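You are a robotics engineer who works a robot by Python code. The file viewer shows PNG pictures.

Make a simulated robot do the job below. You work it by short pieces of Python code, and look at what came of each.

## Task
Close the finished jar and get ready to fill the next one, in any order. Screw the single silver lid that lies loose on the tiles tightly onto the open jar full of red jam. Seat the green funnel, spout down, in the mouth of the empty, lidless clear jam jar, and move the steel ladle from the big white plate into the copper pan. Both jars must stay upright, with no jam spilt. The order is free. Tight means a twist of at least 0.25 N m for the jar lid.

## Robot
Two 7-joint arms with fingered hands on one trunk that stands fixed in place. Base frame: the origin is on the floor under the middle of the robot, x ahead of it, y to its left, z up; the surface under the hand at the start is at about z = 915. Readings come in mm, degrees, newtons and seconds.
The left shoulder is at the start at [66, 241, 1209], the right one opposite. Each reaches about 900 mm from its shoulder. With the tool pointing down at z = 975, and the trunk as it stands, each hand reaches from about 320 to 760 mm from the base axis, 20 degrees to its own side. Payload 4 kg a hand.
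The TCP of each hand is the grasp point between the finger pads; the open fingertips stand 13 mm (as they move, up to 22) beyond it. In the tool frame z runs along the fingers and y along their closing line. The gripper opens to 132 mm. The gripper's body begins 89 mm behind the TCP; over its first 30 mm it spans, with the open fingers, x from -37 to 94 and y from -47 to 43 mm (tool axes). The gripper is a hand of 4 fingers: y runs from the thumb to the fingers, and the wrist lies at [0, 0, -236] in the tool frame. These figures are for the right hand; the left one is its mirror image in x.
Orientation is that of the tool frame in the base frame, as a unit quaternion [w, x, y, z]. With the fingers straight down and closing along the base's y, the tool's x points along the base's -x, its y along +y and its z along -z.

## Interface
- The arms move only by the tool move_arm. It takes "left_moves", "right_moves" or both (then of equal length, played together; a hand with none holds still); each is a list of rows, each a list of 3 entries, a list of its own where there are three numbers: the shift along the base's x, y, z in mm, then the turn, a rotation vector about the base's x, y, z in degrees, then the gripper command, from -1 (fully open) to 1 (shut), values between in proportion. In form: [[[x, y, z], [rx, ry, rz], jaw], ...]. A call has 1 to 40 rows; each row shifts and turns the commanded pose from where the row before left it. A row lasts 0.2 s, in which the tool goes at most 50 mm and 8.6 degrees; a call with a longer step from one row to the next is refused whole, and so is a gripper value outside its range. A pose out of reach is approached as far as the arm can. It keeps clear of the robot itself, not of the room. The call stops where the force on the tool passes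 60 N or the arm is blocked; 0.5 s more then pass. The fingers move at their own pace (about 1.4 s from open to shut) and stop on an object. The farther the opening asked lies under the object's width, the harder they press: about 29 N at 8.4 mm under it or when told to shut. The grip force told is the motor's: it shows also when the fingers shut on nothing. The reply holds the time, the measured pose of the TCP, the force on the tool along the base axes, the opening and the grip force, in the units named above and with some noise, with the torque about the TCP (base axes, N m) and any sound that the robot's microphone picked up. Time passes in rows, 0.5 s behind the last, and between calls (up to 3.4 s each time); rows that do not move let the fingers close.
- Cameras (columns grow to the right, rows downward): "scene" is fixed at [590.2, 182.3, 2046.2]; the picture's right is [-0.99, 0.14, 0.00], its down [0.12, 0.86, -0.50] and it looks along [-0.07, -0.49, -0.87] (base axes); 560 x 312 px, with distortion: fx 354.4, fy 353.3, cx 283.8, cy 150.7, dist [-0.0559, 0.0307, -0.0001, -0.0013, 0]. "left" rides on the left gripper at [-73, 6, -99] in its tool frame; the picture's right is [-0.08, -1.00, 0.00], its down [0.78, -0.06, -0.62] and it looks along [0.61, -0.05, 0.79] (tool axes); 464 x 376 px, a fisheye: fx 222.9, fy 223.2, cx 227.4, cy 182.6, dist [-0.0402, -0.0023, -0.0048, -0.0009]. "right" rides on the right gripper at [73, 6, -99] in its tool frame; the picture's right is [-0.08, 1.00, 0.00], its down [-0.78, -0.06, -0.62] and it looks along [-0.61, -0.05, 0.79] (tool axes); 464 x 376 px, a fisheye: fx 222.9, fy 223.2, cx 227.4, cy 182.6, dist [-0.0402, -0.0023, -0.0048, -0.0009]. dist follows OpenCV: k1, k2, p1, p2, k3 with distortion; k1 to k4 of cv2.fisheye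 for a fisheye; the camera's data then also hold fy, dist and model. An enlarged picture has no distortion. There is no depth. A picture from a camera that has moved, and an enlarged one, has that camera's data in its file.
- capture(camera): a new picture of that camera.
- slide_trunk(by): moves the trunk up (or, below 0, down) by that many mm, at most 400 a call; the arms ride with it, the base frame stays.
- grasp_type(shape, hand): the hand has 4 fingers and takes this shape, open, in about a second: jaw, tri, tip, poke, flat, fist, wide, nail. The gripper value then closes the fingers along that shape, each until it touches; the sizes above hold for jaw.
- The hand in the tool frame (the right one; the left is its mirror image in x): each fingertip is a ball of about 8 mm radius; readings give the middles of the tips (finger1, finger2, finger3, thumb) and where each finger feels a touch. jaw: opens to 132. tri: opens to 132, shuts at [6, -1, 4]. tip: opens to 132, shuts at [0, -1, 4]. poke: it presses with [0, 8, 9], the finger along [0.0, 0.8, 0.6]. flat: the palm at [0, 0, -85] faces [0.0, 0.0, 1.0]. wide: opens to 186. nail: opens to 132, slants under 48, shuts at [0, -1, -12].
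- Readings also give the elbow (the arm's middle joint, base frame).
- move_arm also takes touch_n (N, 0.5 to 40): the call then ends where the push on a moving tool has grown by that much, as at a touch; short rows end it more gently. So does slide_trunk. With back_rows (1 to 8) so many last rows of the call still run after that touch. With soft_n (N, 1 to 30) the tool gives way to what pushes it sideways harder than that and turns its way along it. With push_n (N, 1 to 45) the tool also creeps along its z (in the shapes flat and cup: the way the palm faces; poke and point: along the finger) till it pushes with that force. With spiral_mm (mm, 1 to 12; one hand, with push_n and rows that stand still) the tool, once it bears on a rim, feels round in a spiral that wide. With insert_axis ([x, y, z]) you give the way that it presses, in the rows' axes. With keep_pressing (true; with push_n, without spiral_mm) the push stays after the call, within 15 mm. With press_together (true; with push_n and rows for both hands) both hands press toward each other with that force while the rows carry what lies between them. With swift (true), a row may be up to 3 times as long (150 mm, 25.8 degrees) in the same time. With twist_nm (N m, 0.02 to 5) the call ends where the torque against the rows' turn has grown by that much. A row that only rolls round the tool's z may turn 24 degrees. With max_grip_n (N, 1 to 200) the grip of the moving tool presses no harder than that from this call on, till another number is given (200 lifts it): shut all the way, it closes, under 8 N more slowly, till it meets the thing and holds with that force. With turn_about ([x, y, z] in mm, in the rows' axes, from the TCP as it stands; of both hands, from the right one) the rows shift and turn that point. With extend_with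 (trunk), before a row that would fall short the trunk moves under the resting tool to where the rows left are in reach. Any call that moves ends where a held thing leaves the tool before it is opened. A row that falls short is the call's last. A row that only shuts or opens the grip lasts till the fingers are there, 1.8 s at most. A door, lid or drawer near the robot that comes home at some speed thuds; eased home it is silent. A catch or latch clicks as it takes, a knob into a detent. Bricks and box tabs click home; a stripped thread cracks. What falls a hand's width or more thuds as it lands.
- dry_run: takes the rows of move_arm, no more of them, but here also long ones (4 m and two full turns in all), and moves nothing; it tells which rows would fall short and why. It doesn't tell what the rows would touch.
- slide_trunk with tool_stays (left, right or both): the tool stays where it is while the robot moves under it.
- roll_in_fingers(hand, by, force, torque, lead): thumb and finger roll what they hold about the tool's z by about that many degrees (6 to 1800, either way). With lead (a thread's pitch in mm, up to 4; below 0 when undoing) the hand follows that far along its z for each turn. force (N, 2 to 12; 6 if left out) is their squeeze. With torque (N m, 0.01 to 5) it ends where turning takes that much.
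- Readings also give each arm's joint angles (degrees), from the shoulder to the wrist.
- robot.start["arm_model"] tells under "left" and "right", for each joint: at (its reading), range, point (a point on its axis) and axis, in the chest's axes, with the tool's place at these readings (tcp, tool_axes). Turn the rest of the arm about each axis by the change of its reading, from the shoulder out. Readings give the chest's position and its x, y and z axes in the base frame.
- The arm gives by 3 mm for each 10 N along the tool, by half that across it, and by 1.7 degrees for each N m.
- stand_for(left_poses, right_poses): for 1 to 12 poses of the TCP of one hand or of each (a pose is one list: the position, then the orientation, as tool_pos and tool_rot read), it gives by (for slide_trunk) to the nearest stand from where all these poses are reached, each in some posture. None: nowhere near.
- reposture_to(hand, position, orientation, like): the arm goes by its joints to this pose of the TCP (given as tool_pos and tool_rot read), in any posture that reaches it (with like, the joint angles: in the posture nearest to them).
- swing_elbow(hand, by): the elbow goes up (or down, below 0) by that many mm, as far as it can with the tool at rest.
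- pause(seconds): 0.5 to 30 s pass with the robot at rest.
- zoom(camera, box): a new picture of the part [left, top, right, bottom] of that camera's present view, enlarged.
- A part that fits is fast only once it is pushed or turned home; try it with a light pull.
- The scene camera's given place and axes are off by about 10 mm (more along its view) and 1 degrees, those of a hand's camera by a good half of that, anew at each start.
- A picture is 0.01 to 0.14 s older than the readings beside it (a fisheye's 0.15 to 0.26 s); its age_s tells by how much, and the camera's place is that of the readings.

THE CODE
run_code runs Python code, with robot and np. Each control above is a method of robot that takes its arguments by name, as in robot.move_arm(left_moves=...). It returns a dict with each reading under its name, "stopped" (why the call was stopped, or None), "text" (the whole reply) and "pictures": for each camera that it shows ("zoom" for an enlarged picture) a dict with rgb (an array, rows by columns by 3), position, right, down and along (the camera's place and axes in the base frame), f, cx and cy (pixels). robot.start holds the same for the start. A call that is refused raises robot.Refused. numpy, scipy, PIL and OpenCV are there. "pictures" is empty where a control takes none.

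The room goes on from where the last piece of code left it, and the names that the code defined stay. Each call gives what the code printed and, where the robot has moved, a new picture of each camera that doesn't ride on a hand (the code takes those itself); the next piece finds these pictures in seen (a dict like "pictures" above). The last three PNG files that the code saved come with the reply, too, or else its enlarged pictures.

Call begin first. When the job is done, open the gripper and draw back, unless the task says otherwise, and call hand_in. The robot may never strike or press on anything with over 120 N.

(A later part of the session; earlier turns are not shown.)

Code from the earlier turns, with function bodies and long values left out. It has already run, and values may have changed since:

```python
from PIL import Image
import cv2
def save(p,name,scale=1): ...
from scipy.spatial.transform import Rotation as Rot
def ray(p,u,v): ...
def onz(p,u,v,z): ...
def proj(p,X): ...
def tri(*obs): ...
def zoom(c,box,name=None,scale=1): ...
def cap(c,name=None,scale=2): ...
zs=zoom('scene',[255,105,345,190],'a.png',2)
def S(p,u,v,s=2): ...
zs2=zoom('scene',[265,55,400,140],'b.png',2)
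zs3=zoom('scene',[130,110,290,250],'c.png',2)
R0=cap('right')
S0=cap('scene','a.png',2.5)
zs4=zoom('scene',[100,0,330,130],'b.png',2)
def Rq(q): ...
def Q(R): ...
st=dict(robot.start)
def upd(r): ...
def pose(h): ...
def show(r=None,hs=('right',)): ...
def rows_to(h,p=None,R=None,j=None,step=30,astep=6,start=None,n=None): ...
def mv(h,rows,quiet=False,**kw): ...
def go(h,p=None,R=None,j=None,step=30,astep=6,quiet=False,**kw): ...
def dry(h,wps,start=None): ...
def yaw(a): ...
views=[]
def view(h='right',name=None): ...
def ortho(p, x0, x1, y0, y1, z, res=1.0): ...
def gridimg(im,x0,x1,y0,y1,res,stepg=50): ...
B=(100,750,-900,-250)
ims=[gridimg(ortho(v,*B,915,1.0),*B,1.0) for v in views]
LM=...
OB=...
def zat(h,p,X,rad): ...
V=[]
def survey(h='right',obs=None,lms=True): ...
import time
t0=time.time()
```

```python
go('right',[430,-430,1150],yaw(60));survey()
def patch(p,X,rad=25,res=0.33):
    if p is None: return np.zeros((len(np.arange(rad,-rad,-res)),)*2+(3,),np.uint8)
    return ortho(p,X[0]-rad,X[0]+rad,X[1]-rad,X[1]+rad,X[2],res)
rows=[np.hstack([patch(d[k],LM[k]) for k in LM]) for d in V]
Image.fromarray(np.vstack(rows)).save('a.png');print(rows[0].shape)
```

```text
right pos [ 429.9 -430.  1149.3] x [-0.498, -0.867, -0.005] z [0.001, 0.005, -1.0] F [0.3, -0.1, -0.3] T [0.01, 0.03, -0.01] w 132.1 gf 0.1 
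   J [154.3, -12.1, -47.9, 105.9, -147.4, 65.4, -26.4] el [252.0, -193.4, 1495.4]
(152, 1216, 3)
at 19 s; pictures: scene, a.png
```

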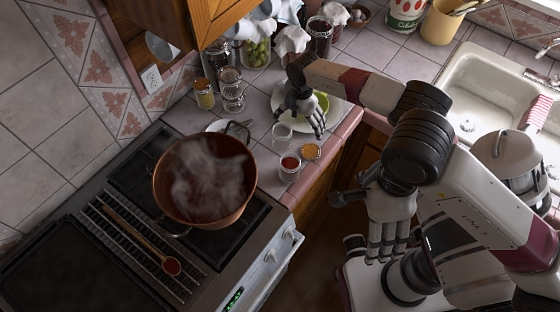

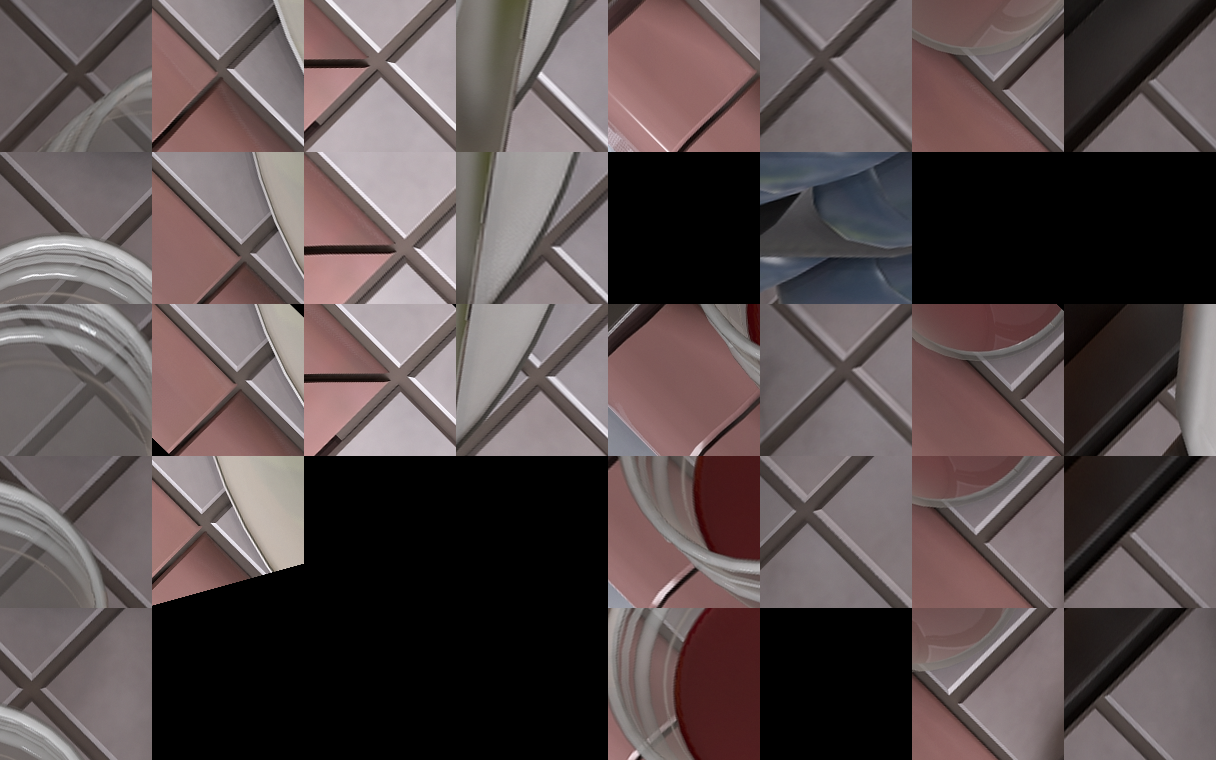

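```python
from scipy.optimize import least_squares
def Cm(p): return np.stack([p['right'],p['down'],p['along']],1)
for d in V:
    t,R=d['tool'];p=d['full']
    print(R.inv().apply(p['position']-t),np.round((R.inv()*Rot.from_matrix(Cm(p))).as_rotvec(degrees=True),2).tolist(), d['lid']['position']-p['position'])
picks={0:{'A':(77,75),'B':(218,70),'C':(380,60),'F':(822,60),'G':(993,88)},
1:{'A':(95,250),'B':(244,253),'C':(404,247),'D':(545,243)},
2:{'A':(77,386),'B':(238,384),'C':(399,377),'D':(537,371),'F':(843,367),'G':(1012,397)},
3:{'B':(203,525),'F':(805,510),'G':(975,540)},4:{'A':(32,687),'G':(949,702)}}
keys=list(LM);obs=[]
for i,dd in picks.items():
    for k,(u,v) in dd.items():
        u-=152*keys.index(k);v-=152*i;X=np.array([LM[k][0]+25-v*.33,LM[k][1]+25-u*.33,915])
        obs.append((i,k,proj(V[i][k],X)[0]))
def corr(p,e):
    q=dict(p);C=Cm(p);q['position']=p['position']+C@e[:3];C2=C@Rot.from_rotvec(e[3:6],degrees=True).as_matrix()
    q['right'],q['down'],q['along']=C2.T;return q
lk=sorted({k for _,k,_ in obs})
def res(x):
    e=x[:6];z=x[6];P={k:np.r_[x[7+2*j:9+2*j],z] for j,k in enumerate(lk)};out=[]
    for i,k,uv in obs:
        out+=list((onz(corr(V[i][k],e),*uv,z)-P[k])[:2]/0.7)
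    return np.r_[out,e[:3]/4,e[3:]/0.6,(z-913)/5]
x0=np.r_[np.zeros(6),913,np.ravel([LM[k][:2] for k in lk])]
s=least_squares(res,x0);print(np.round(s.x[:7],2).tolist(),s.x[7:]);print(res(s.x))
print(np.sqrt(np.diag(np.linalg.inv(s.jac.T@s.jac)))[:9].round(2).tolist())
```

```text
[  73.7    7.  -100. ] [-29.0, -31.22, 90.59] [0. 0. 0.]
[ 74.3   5.8 -99.3] [-29.02, -31.35, 90.43] [0. 0. 0.]
[ 72.5   4.4 -98.9] [-28.96, -31.23, 90.7] [0. 0. 0.]
[ 74.4   6.7 -99.5] [-28.88, -31.18, 90.48] [0. 0. 0.]
[ 72.2   7.  -99.9] [-29.01, -31.19, 90.66] [0. 0. 0.]
[2.4, -8.27, -10.14, -0.15, -0.41, -0.09, 909.53] [ 556.6 -526.1  268.3 -527.8  116.1 -680.   261.  -825.2  557.  -817.9  413.7 -383.9]
[-0.3 -2.7  0.8  1.3  1.1 -0.2 -0.7  0.4  0.4  0.9  1.6 -0.2  0.6  0.2 -0.6  0.9 -0.3  0.8 -1.6  3.7 -0.4 -1.3 -0.5 -0.7  0.3 -0.8  0.4 -0.7  0.5 -2.9 -0.9
 -0.2  0.3  0.3 -0.3 -0.4  0.4 -0.7 -0.6  2.4  0.6 -2.1 -2.5 -0.2 -0.7 -0.1 -0.7]
[0.92, 2.06, 2.48, 0.11, 0.13, 0.1, 3.19, 0.68, 0.57]
at 19 s; pictures: none, as the robot has not moved
```

```python
E={'right':s.x[:6].copy()}
def draw(p,pts,scale=2,col=(0,255,0),im=None,r=2,line=False):
    if im is None: im=cv2.resize(np.asarray(p['rgb']).astype(np.uint8),None,fx=scale,fy=scale,interpolation=cv2.INTER_CUBIC)
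    uv=(proj(p,pts)+.5)*scale-.5
    if line: cv2.polylines(im,[np.round(uv*16).astype(np.int32)],False,col,1,cv2.LINE_AA,4)
    else:
        for u,v in uv: cv2.circle(im,(int(round(u)),int(round(v))),r,col,-1)
    return im
def ballring(p,c,r):
    d=c-p['position'];d/=np.linalg.norm(d);a=np.cross(d,[0.3,0.2,1]);a/=np.linalg.norm(a);b=np.cross(d,a)
    t=np.linspace(0,2*np.pi,40)[:,None];return c+r*(np.cos(t)*a+np.sin(t)*b)
go('right',[400,-440,1170],yaw(0))
FT=[]
for j,nm in((-1,'a.png'),(0.3,'b.png'),(0.9,'c.png')):
    mv('right',[[[0,0,0],[0,0,0],j]]*3,quiet=True);upd(robot.pause(seconds=1))
    t,R=pose('right');tips=R.apply(st['right_fingertips'])+t;print(st['right_fingertips'],st['right_grip_width'])
    p=zoom('right',[90,100,380,260]) if j==-1 else zoom('right',[170,110,310,230])
    FT.append((p,t,R,np.array(st['right_fingertips'])))
    im=None
    for c in tips:
        im=draw(p,ballring(p,c,8),im=im,line=True,col=(255,0,0));q=corr(p,E['right']);im=draw(q,ballring(q,c,8),im=im,line=True)
    Image.fromarray(im).save(nm)
mv('right',[[[0,0,0],[0,0,0],-1]]*3)
```

```text
right pos [ 400.1 -440.2 1170.6] x [-1.0, 0.0, 0.002] z [-0.002, 0.0, -1.0] F [0.0, 0.0, -1.4] T [0.0, -0.01, -0.02] w 132.1 gf 0.0 
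   J [151.1, -17.2, -59.1, 108.3, -141.7, 71.9, 23.6] el [256.7, -163.2, 1483.8]
[[22.9, 73.6, 4.6], [0.2, 73.8, 4.9], [-22.3, 74.3, 5.8], [0.0, -75.3, 3.8]] 132.1
[[22.6, 29.8, 5.3], [0.5, 29.5, 4.6], [-22.9, 29.7, 5.0], [0.2, -32.6, 4.0]] 46.6
[[22.4, 11.1, 4.9], [0.5, 11.3, 5.4], [-23.3, 11.2, 4.7], [0.0, -13.2, 2.7]] 7.4
right pos [ 399.9 -440.5 1172.5] x [-1.0, -0.002, 0.002] z [-0.002, -0.0, -1.0] F [0.7, 0.0, 0.3] T [-0.04, -0.01, -0.01] w 131.1 gf 0.0 
   J [151.1, -17.2, -59.2, 108.2, -141.8, 72.0, 23.6] el [256.7, -163.2, 1483.8]
at 31 s; pictures: scene, a.png, b.png, c.png
```

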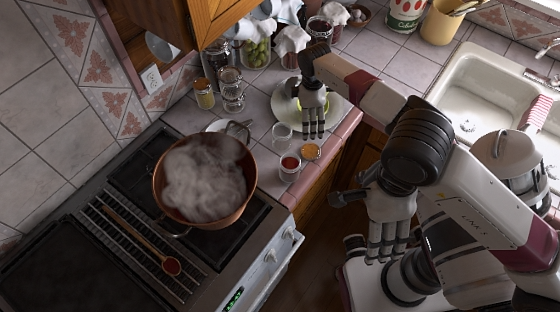

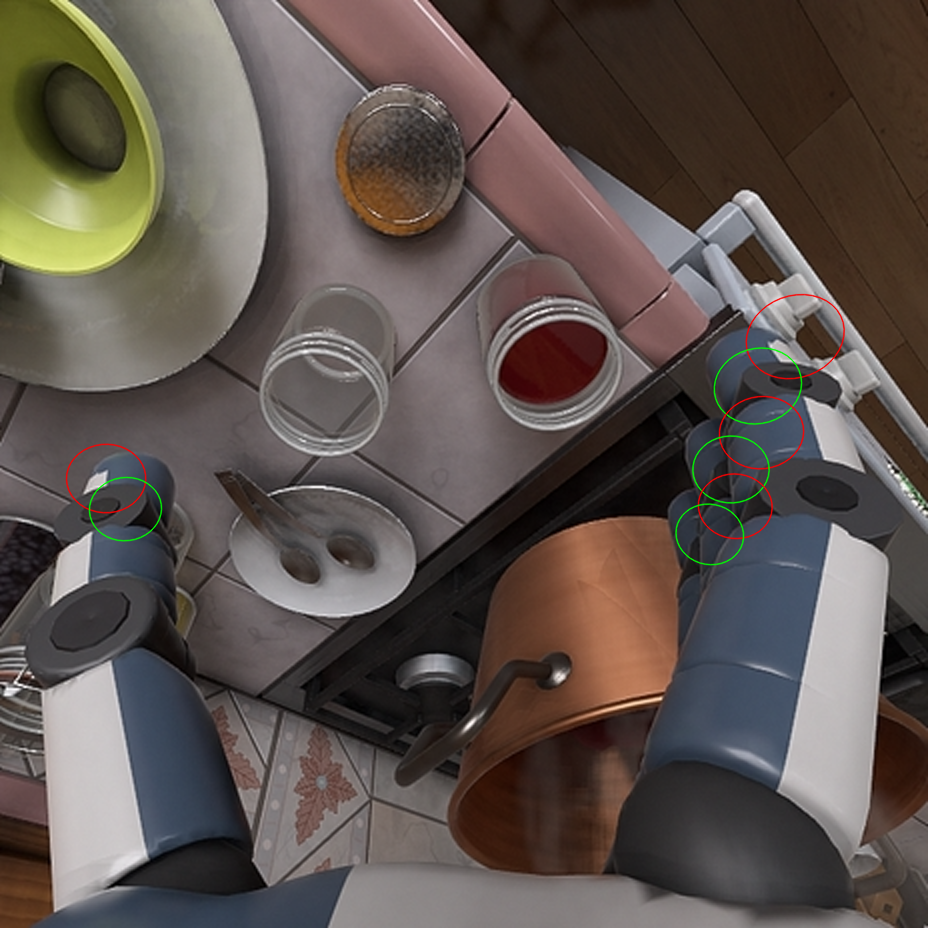

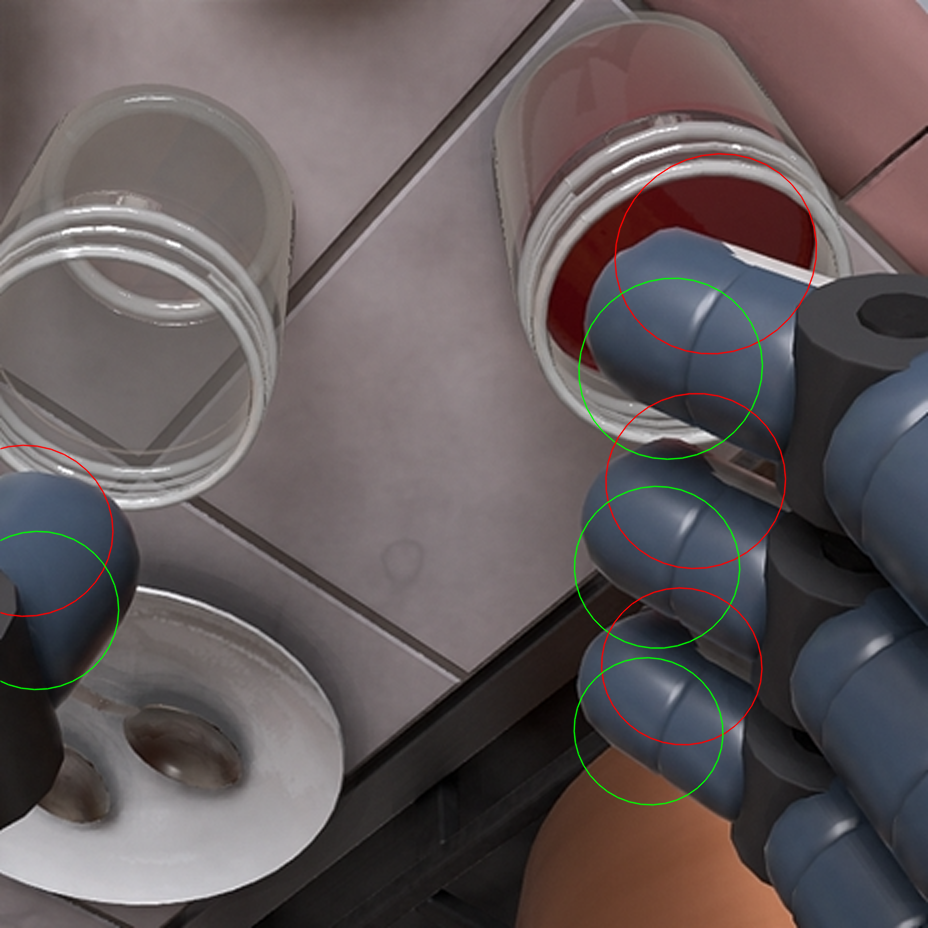

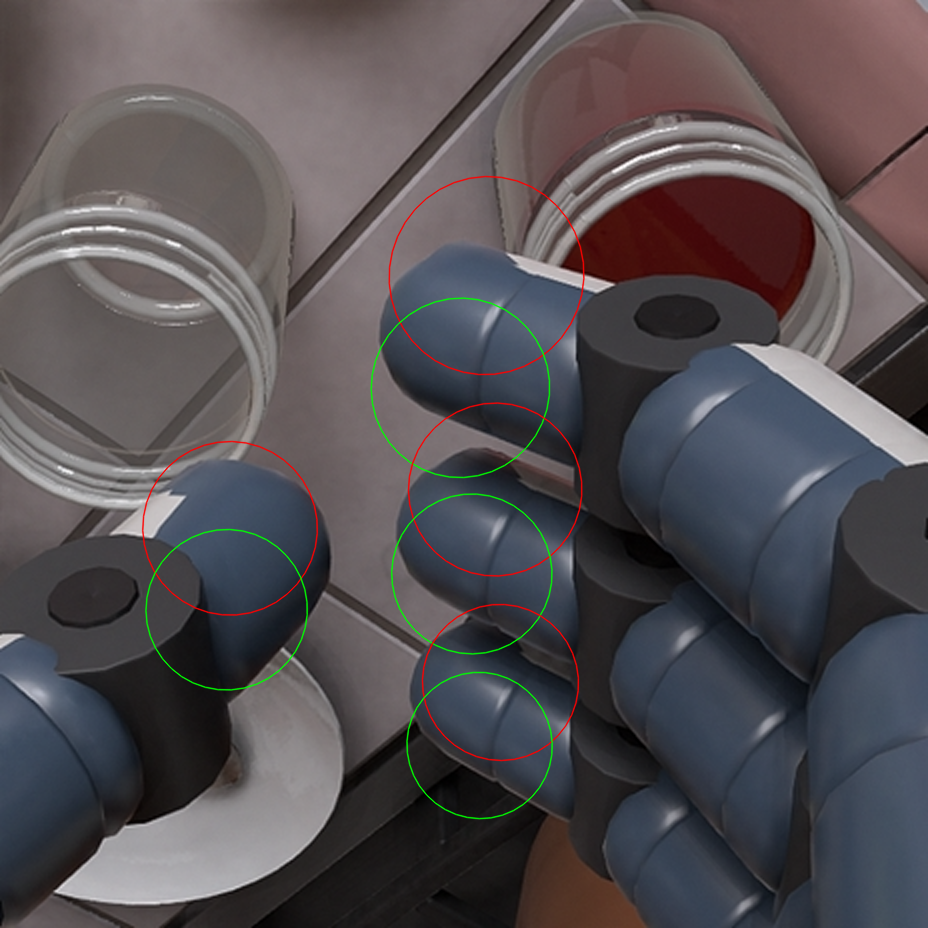

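```python
RCT=Rot.from_rotvec([-28.97,-31.23,90.6],degrees=True)  # camera in tool (right), as given
def toolof(p,h='right'):
    R=Rot.from_matrix(Cm(p))*RCT.inv();return p['position']-R.apply([73,6,-99]),R
fp=[[(752,365),(725,452),(705,520),(138,487)],[(675,318),(665,520),(655,685),(58,555)],[(470,333),(480,528),(485,693),(248,543)]]
tipsn=[[[23,74,5],[0,74,5],[-23,74,5],[0,-76,4]],[[23,29.7,5],[0,29.7,5],[-23,29.7,5],[0,-32.6,4]],[[23,11.2,5],[0,11.2,5],[-23,11.2,5],[0,-13.2,3.7]]]
def res2(x):
    out=list(res(x));out[-1]*=2
    for (p,_,_,_),uvs,tn in zip(FT,fp,tipsn):
        t,R=toolof(p);q=corr(p,x[:6])
        for uv,c in zip(uvs,tn):
            o,d=ray(*S(q,*uv));X=R.apply(c)+t-o;w=X-d*(X@d);out+=[w@q['right']/1.5,w@q['down']/1.5]
    return np.array(out)
s=least_squares(res2,s.x);print(np.round(s.x[:7],2).tolist(),s.x[7:]);print(res2(s.x))
E['right']=s.x[:6].copy()
def cr(p): return corr(p,E['right'])
def mosaic(key,c,rad,res=0.33,Vs=None):
    ims=[]
    for d in (Vs or V):
        if d.get(key) is None: continue
        b=(c[0]-rad,c[0]+rad,c[1]-rad,c[1]+rad)
        ims.append(gridimg(ortho(corr(d[key],E[d['hand']]),*b,c[2],res),*b,res,20))
    while len(ims)%3: ims.append(ims[0]*0)
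    return np.vstack([np.hstack(ims[i:i+3]) for i in range(0,len(ims),3)])
Image.fromarray(mosaic('jam',(463,-376,1000),55,.25)).save('a.png')
Image.fromarray(mosaic('emp',(475,-505,1000),55,.25)).save('b.png')
Image.fromarray(mosaic('lid',(370,-455,930),55,.25)).save('c.png')
```

```text
[0.85, -5.17, -13.19, -0.06, -0.24, -0.02, 912.94] [ 557.1 -526.3  268.1 -528.2  116.1 -680.2  260.9 -825.4  557.1 -817.8  413.9 -383.9]
[-0.7 -3.   0.9  1.2  1.6  0.1 -1.   1.   0.   0.3  1.6 -0.   0.2  0.5 -0.9  1.  -0.4  0.8 -1.4  3.8 -0.5 -1.4 -0.8 -1.2  0.4 -0.8  0.6 -1.2  0.5 -2.5 -0.6
 -0.3  0.4  0.3 -0.2 -0.3  0.5 -0.7 -0.3  2.4  0.2 -1.3 -3.3 -0.1 -0.4 -0.  -0.  -0.3  0.1 -0.2 -0.3 -0.4 -0.3 -0.5  0.3 -0.4  0.2 -0.5  0.1 -0.6 -0.1 -0.2
  0.6 -0.2  0.1 -0.3  0.3 -0.2 -0.  -0.6  0.8]
at 31 s; pictures: a.png, b.png, c.png
```

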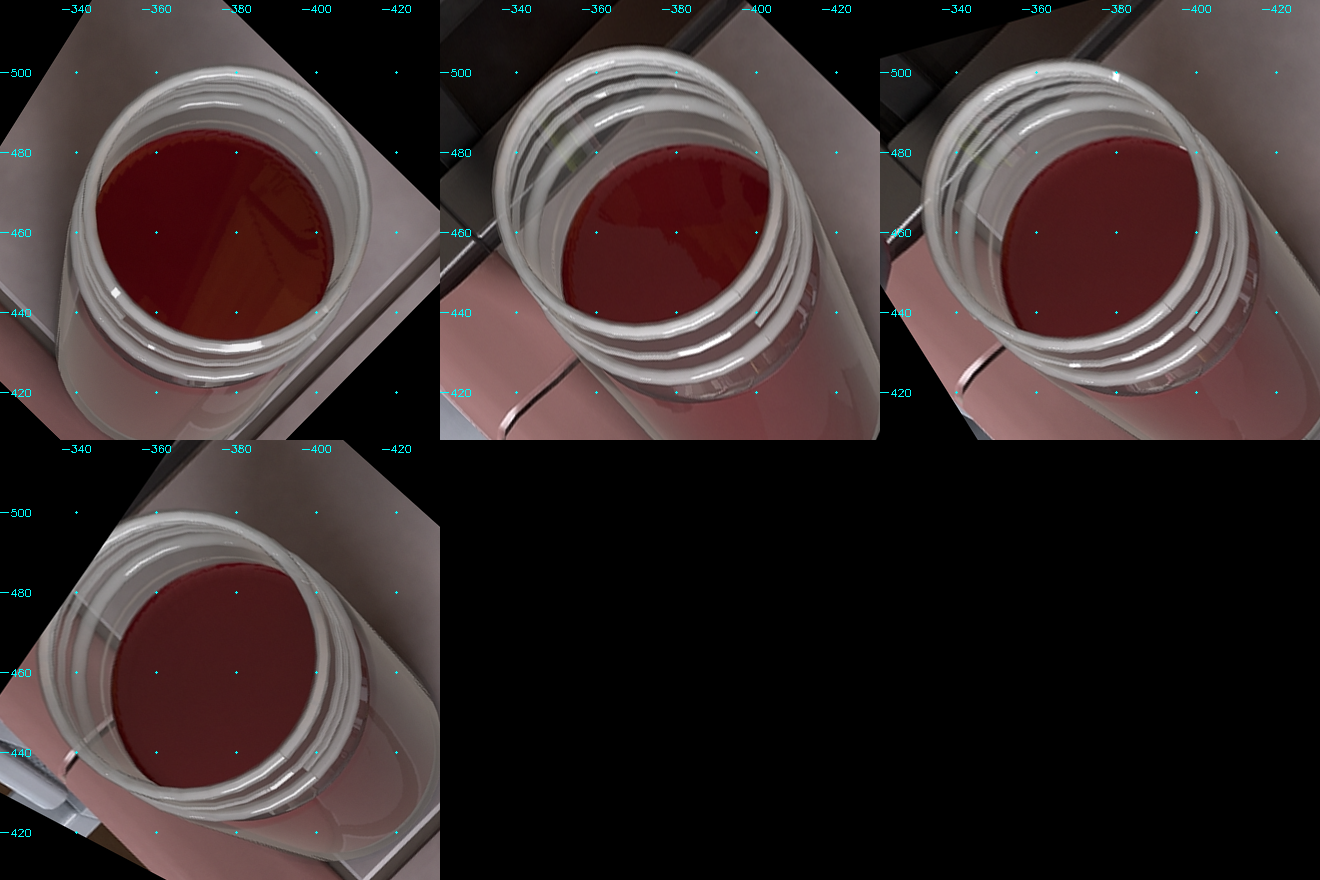

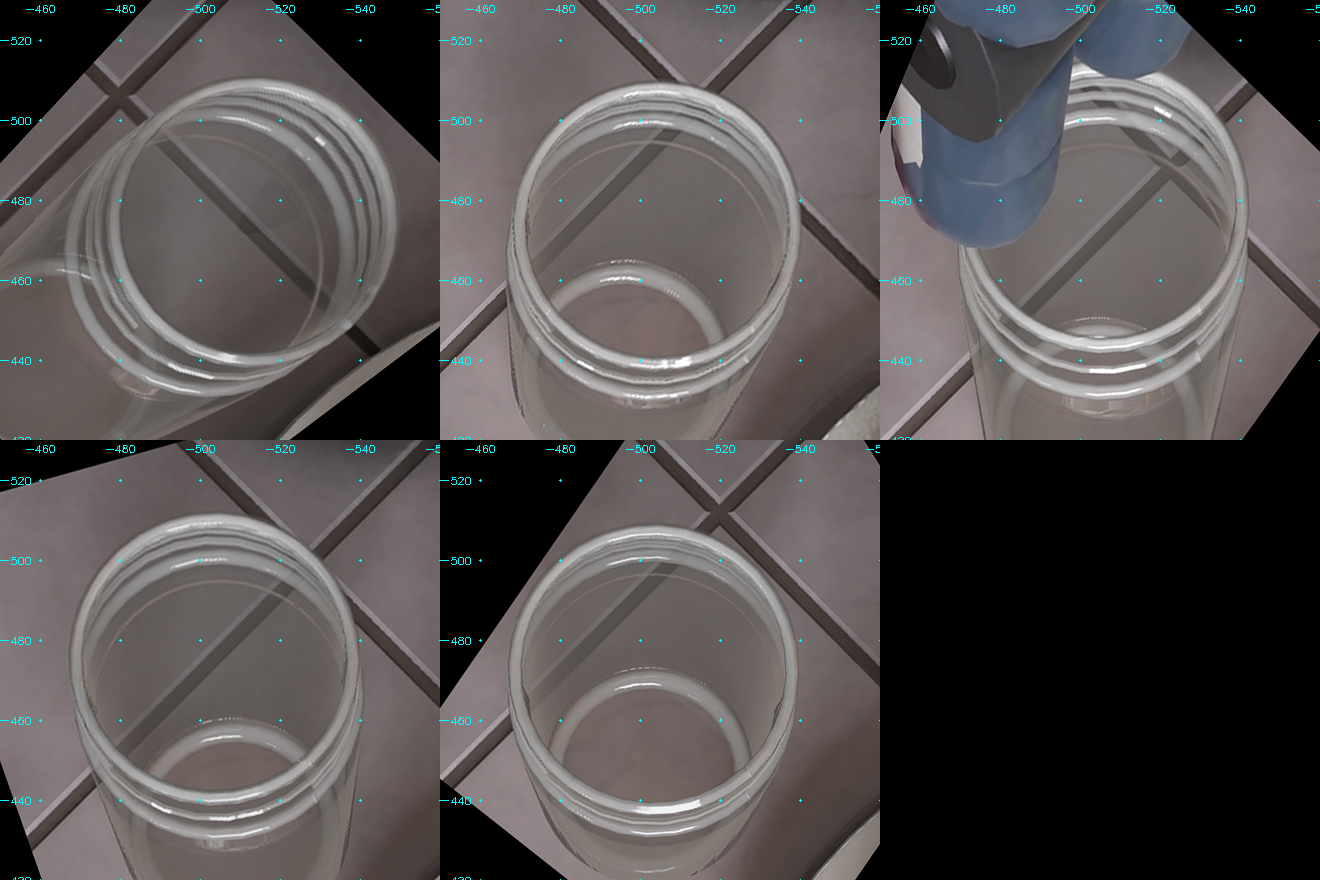

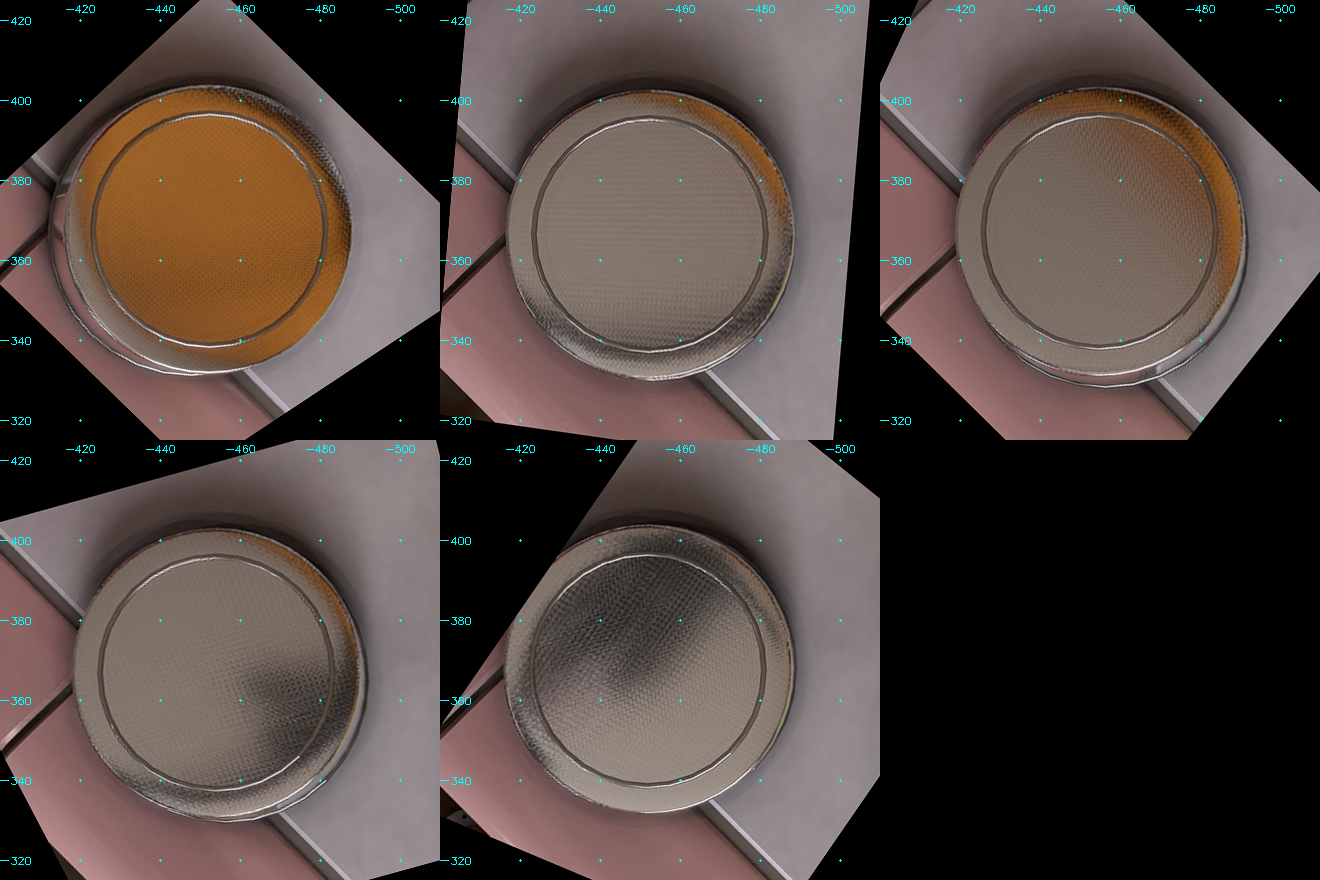

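```python
def tri_or(key,c,rad,res,pk):
    ob=[]
    for i,(u,v) in pk.items():
        q=corr(V[i][key],E[V[i]['hand']]);X=[c[0]+rad-v*res,c[1]+rad-u*res,c[2]];ob.append((q,*proj(q,X)[0]))
    return tri(*ob)
print(tri_or('jam',(463,-376,1000),55,.25,{0:(226,210),2:(198,190),3:(187,204),4:(184,216)}))
print(tri_or('emp',(475,-505,1000),55,.25,{0:(252,222),1:(216,225),2:(224,205),3:(214,218),4:(213,230)}))
print(tri_or('lid',(370,-455,930),55,.25,{0:(209,230),1:(210,234),2:(219,232),3:(216,232),4:(209,229)}))
Image.fromarray(mosaic('fun',(325,-640,990),90,.41)).save('a.png')
Image.fromarray(mosaic('bowl',(385,-735,960),70,.32)).save('b.png')
Image.fromarray(np.hstack([cv2.resize(V[i]['full']['rgb'].astype(np.uint8),None,fx=1.6,fy=1.6,interpolation=cv2.INTER_CUBIC) for i in (1,2)])).save('c.png')
```

```text
(array([ 459.7, -375.3, 1013.7]), [0.6, 1.7, 0.2, 1.2])
(array([ 467.8, -503.9, 1013.4]), [0.2, 1.5, 1.9, 0.5, 0.9])
(array([ 367.4, -453.1,  927.6]), [0.3, 1.0, 1.4, 0.4, 1.2])
at 31 s; pictures: a.png, b.png, c.png
```

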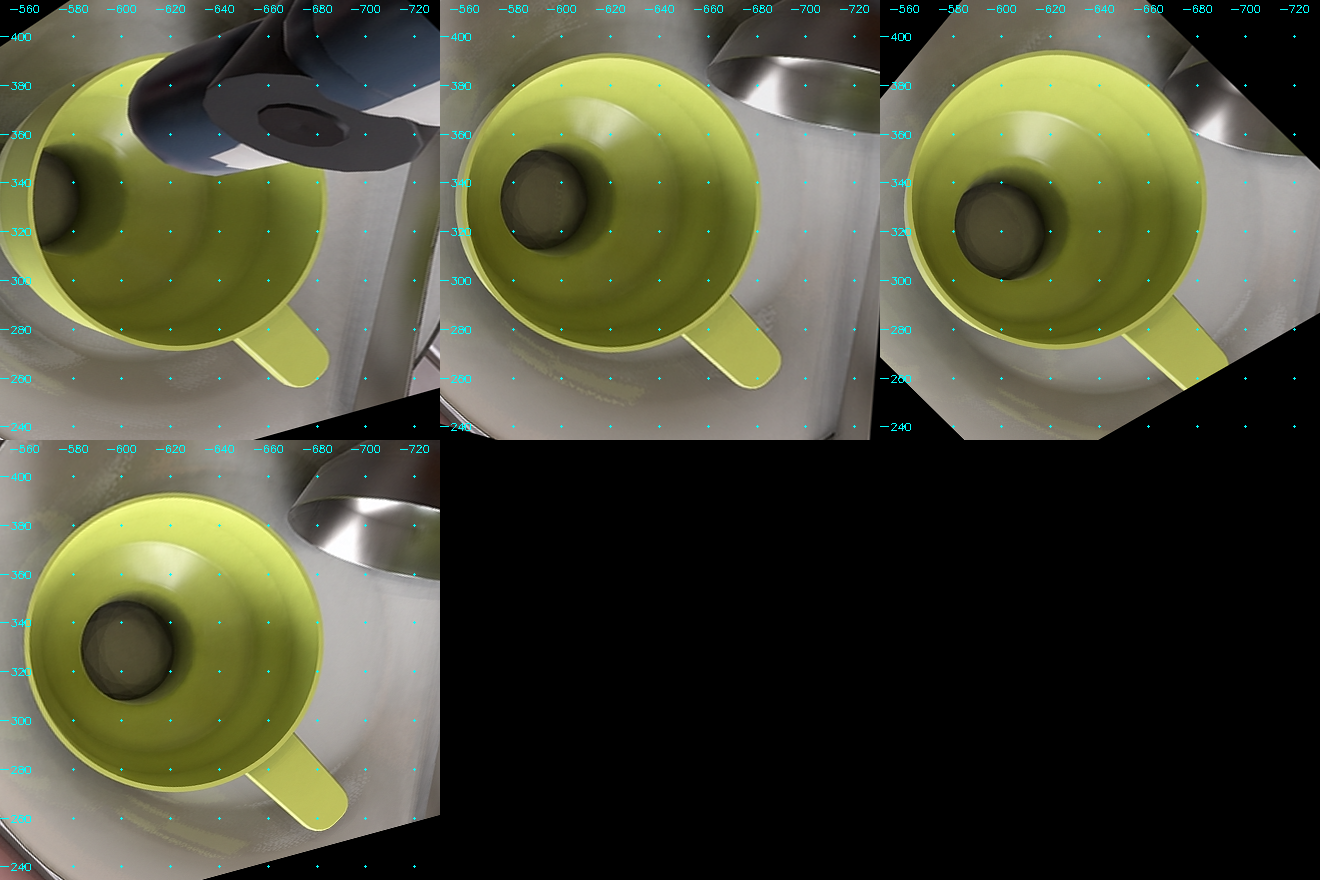

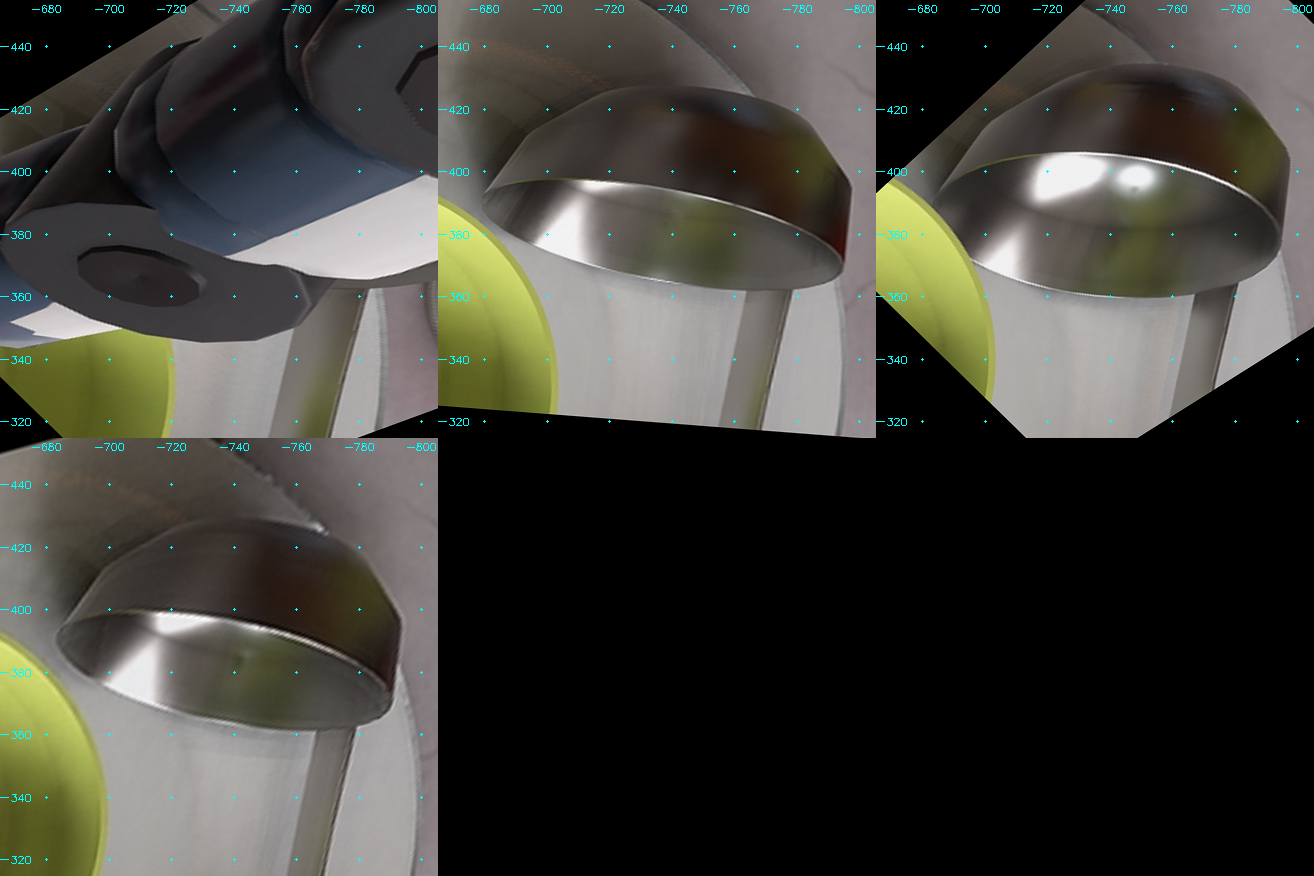

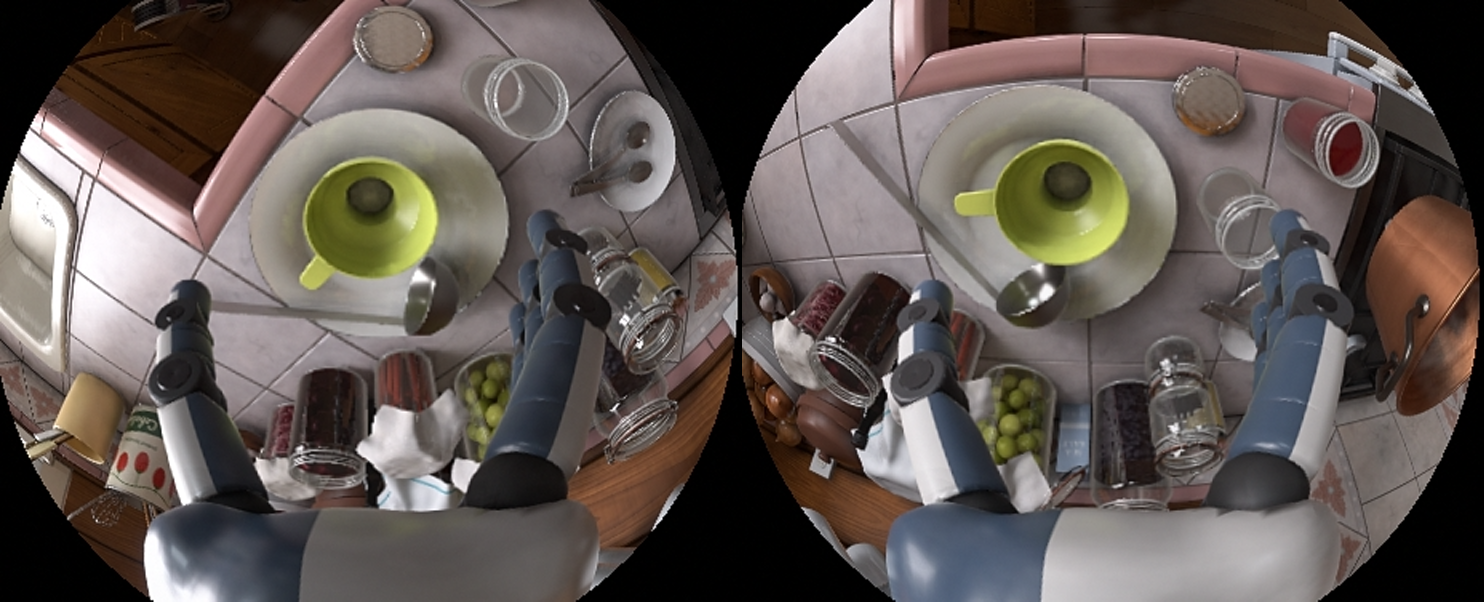

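```python
print(tri_or('fun',(325,-640,990),90,.41,{0:(177,202),1:(171,202),2:(176,200),3:(174,202)}))
P3={k:np.r_[s.x[7+2*j:9+2*j],s.x[6]] for j,k in enumerate(lk)}
JAM=np.array([459.7,-375.3,1013.5]);EMP=np.array([467.8,-503.9,1013.5]);LID=np.array([367.4,-453.1,928]);FUN=np.array([332.2,-621,992])
so=[(zs,248,271,P3['A']),(zs,795,205,P3['B']),(zs,636,338,LID),(zs,489,411,JAM),(zs,429,180,EMP),(zs2,755,320,P3['C']),(zs2,457,157,P3['D']),(zs2,416,358,FUN),(zs4,726,407,P3['F'])]
def res3(e,so,ps=10,pr=1):
    out=[]
    for p,u,v,X in so:
        q=corr(p,e);o,d=ray(*S(q,u,v));w=(X-o)-d*((X-o)@d);out+=[w@q['right'],w@q['down']]
    return np.r_[out,e[:3]/ps,e[3:]/pr]
s3=least_squares(res3,np.zeros(6),args=(so,));print(s3.x,s3.fun);E['scene']=s3.x
def sc(p): return corr(p,E['scene'])
# pan rim
pr=[(306,310),(345,195),(450,120),(560,98),(680,125),(745,195),(772,285),(735,400),(640,478),(520,512),(400,482),(330,405)]
for z in (1100,1130,1160):
    P=np.array([onz(*S(sc(zs3),u,v),z) for u,v in pr]);f=least_squares(lambda x:np.hypot(P[:,0]-x[0],P[:,1]-x[1])-x[2],[750,-200,170]);print(z,f.x,f.fun.std())
go('right',[480,-380,1290],yaw(45));pv=survey(obs={'pan':((740,-230,1130),230)},lms=False)
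save(pv['full'],'a.png',2);save(pv['pan'],'b.png',2)
```

```text
(array([ 332.2, -620.5,  991.9]), [0.1, 1.2, 0.9, 0.3])
[1.4 1.  0.  0.6 1.4 0. ] [-0.1  1.4 -0.7  0.9  1.  -0.9 -0.4 -0.4 -0.   0.2  0.8  0.8 -1.3 -0.9 -0.5 -0.7  1.2 -0.4  0.1  0.1  0.   0.6  1.4  0. ]
1100 [ 729.5 -317.   155.4] 1.9295055569660582
1130 [ 725.1 -301.2  150.5] 1.8682965448458448
1160 [ 720.6 -285.3  145.6] 1.8070875327254223
right pos [ 480.8 -379.6 1288.8] x [-0.705, -0.709, 0.004] z [-0.003, -0.003, -1.0] F [-0.4, -0.8, 0.4] T [0.03, 0.0, 0.03] w 131.1 gf 0.1 
   J [157.4, -14.3, -46.9, 81.8, -152.0, 89.2, 3.1] el [233.6, -179.8, 1504.7]
at 34 s; pictures: scene, a.png, b.png
```

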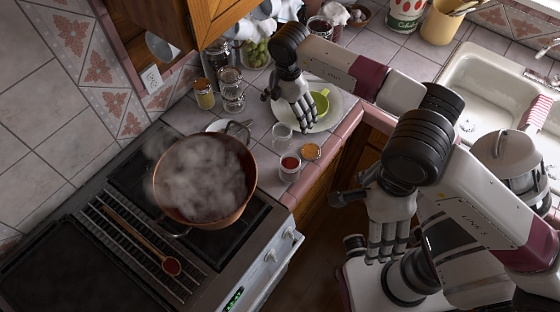

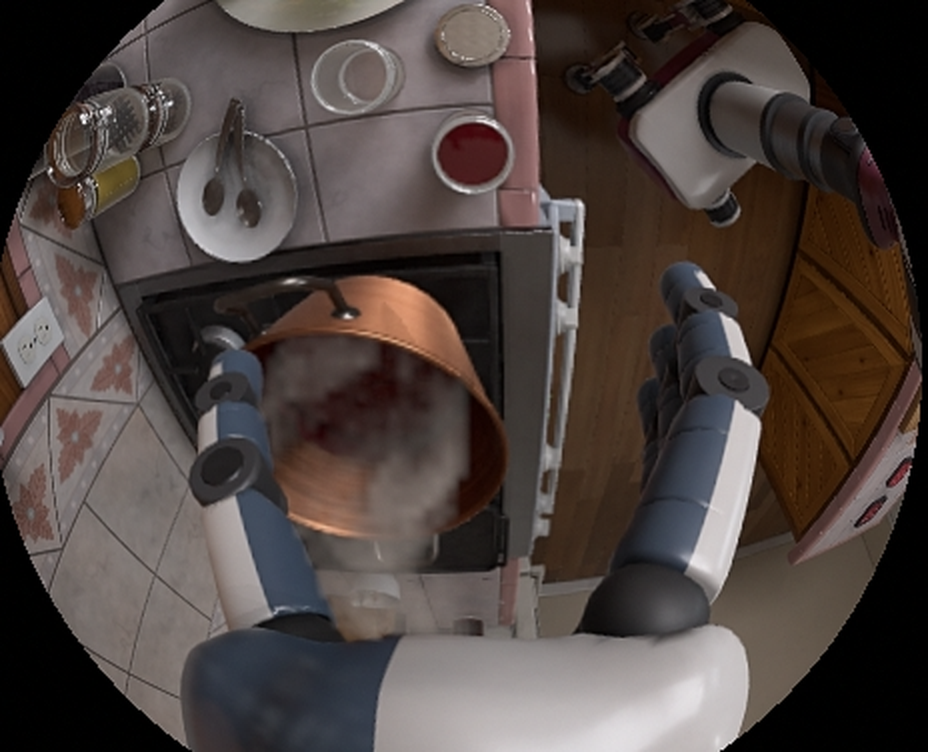

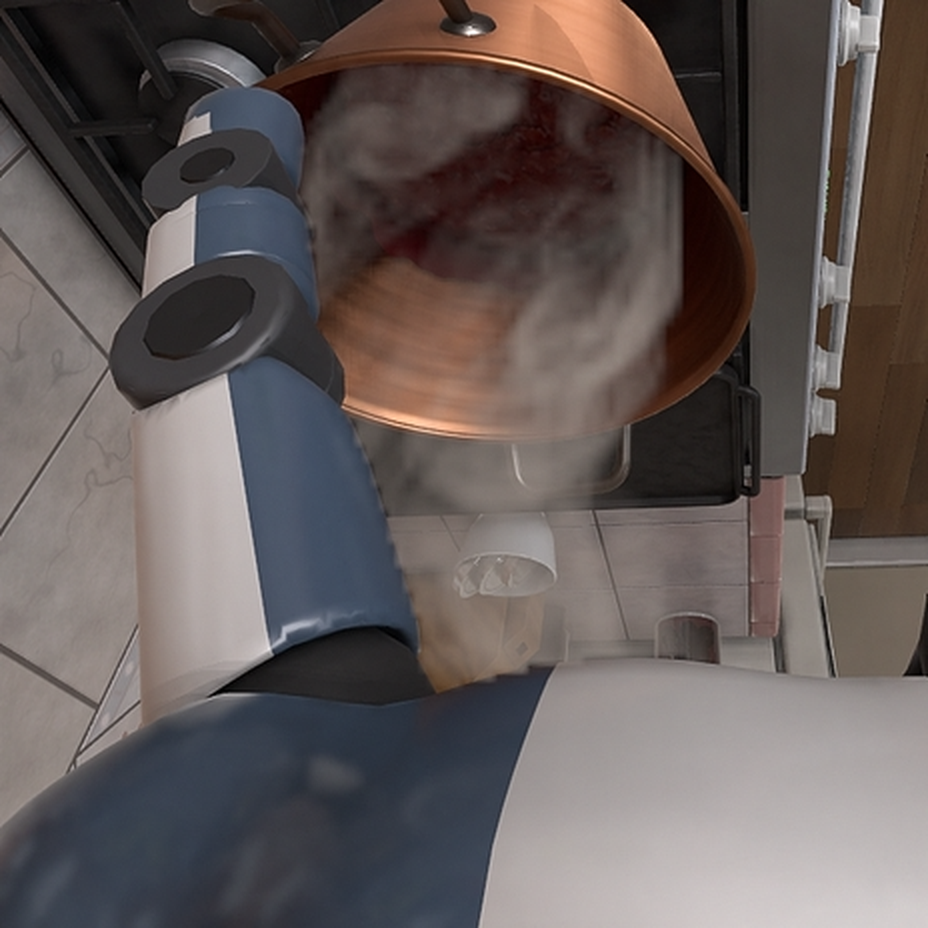

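```python
pr2=[(275,85),(380,55),(500,62),(620,100),(700,165),(750,260),(735,340),(660,412),(560,437),(450,433),(350,410)]
def fr(x):
    P=np.array([onz(*S(sc(zs3),u,v),x[3]) for u,v in pr]+[onz(*S(cr(pv['pan']),u,v),x[3]) for u,v in pr2]);return np.hypot(P[:,0]-x[0],P[:,1]-x[1])-x[2]
f=least_squares(fr,[725,-300,150,1130]);print(f.x,f.fun)
PAN=f.x
# handles of pan
print('pan handle',tri(S(sc(zs3),735,95),S(cr(pv['full']),322,282)),tri(S(sc(zs3),655,50),S(cr(pv['full']),228,298)))
Image.fromarray(mosaic('hend',(110,-720,930),90,.41)).save('a.png')
B=(0,450,-850,-650)
ims=[gridimg(ortho(cr(v),*B,935,.6),*B,.6) for v in (views[2],views[3],V[1]['full'],V[2]['full'])]
Image.fromarray(np.hstack(ims)).save('b.png')
B=(100,1100,-1200,-200)
ims=[gridimg(ortho(v,*B,1400,1.6),*B,1.6,100) for v in (cr(R0),sc(S0))]
Image.fromarray(np.hstack(ims)).save('c.png')
```

```text
[ 725.4 -300.7  149.7 1130.6] [-0.3  4.7  0.6 -1.1  2.1 -0.8  1.7  2.7  0.1  1.6  0.4 -2.8 -2.1 -0.4 -0.7  0.7 -2.1 -2.3 -1.8  3.2  0.4 -3.3 -0.6]
pan handle (array([ 578.8, -422.2, 1138.1]), [7.6, 7.6]) (array([ 634.7, -473.7, 1134.1]), [3.6, 3.6])
at 34 s; pictures: a.png, b.png, c.png
```

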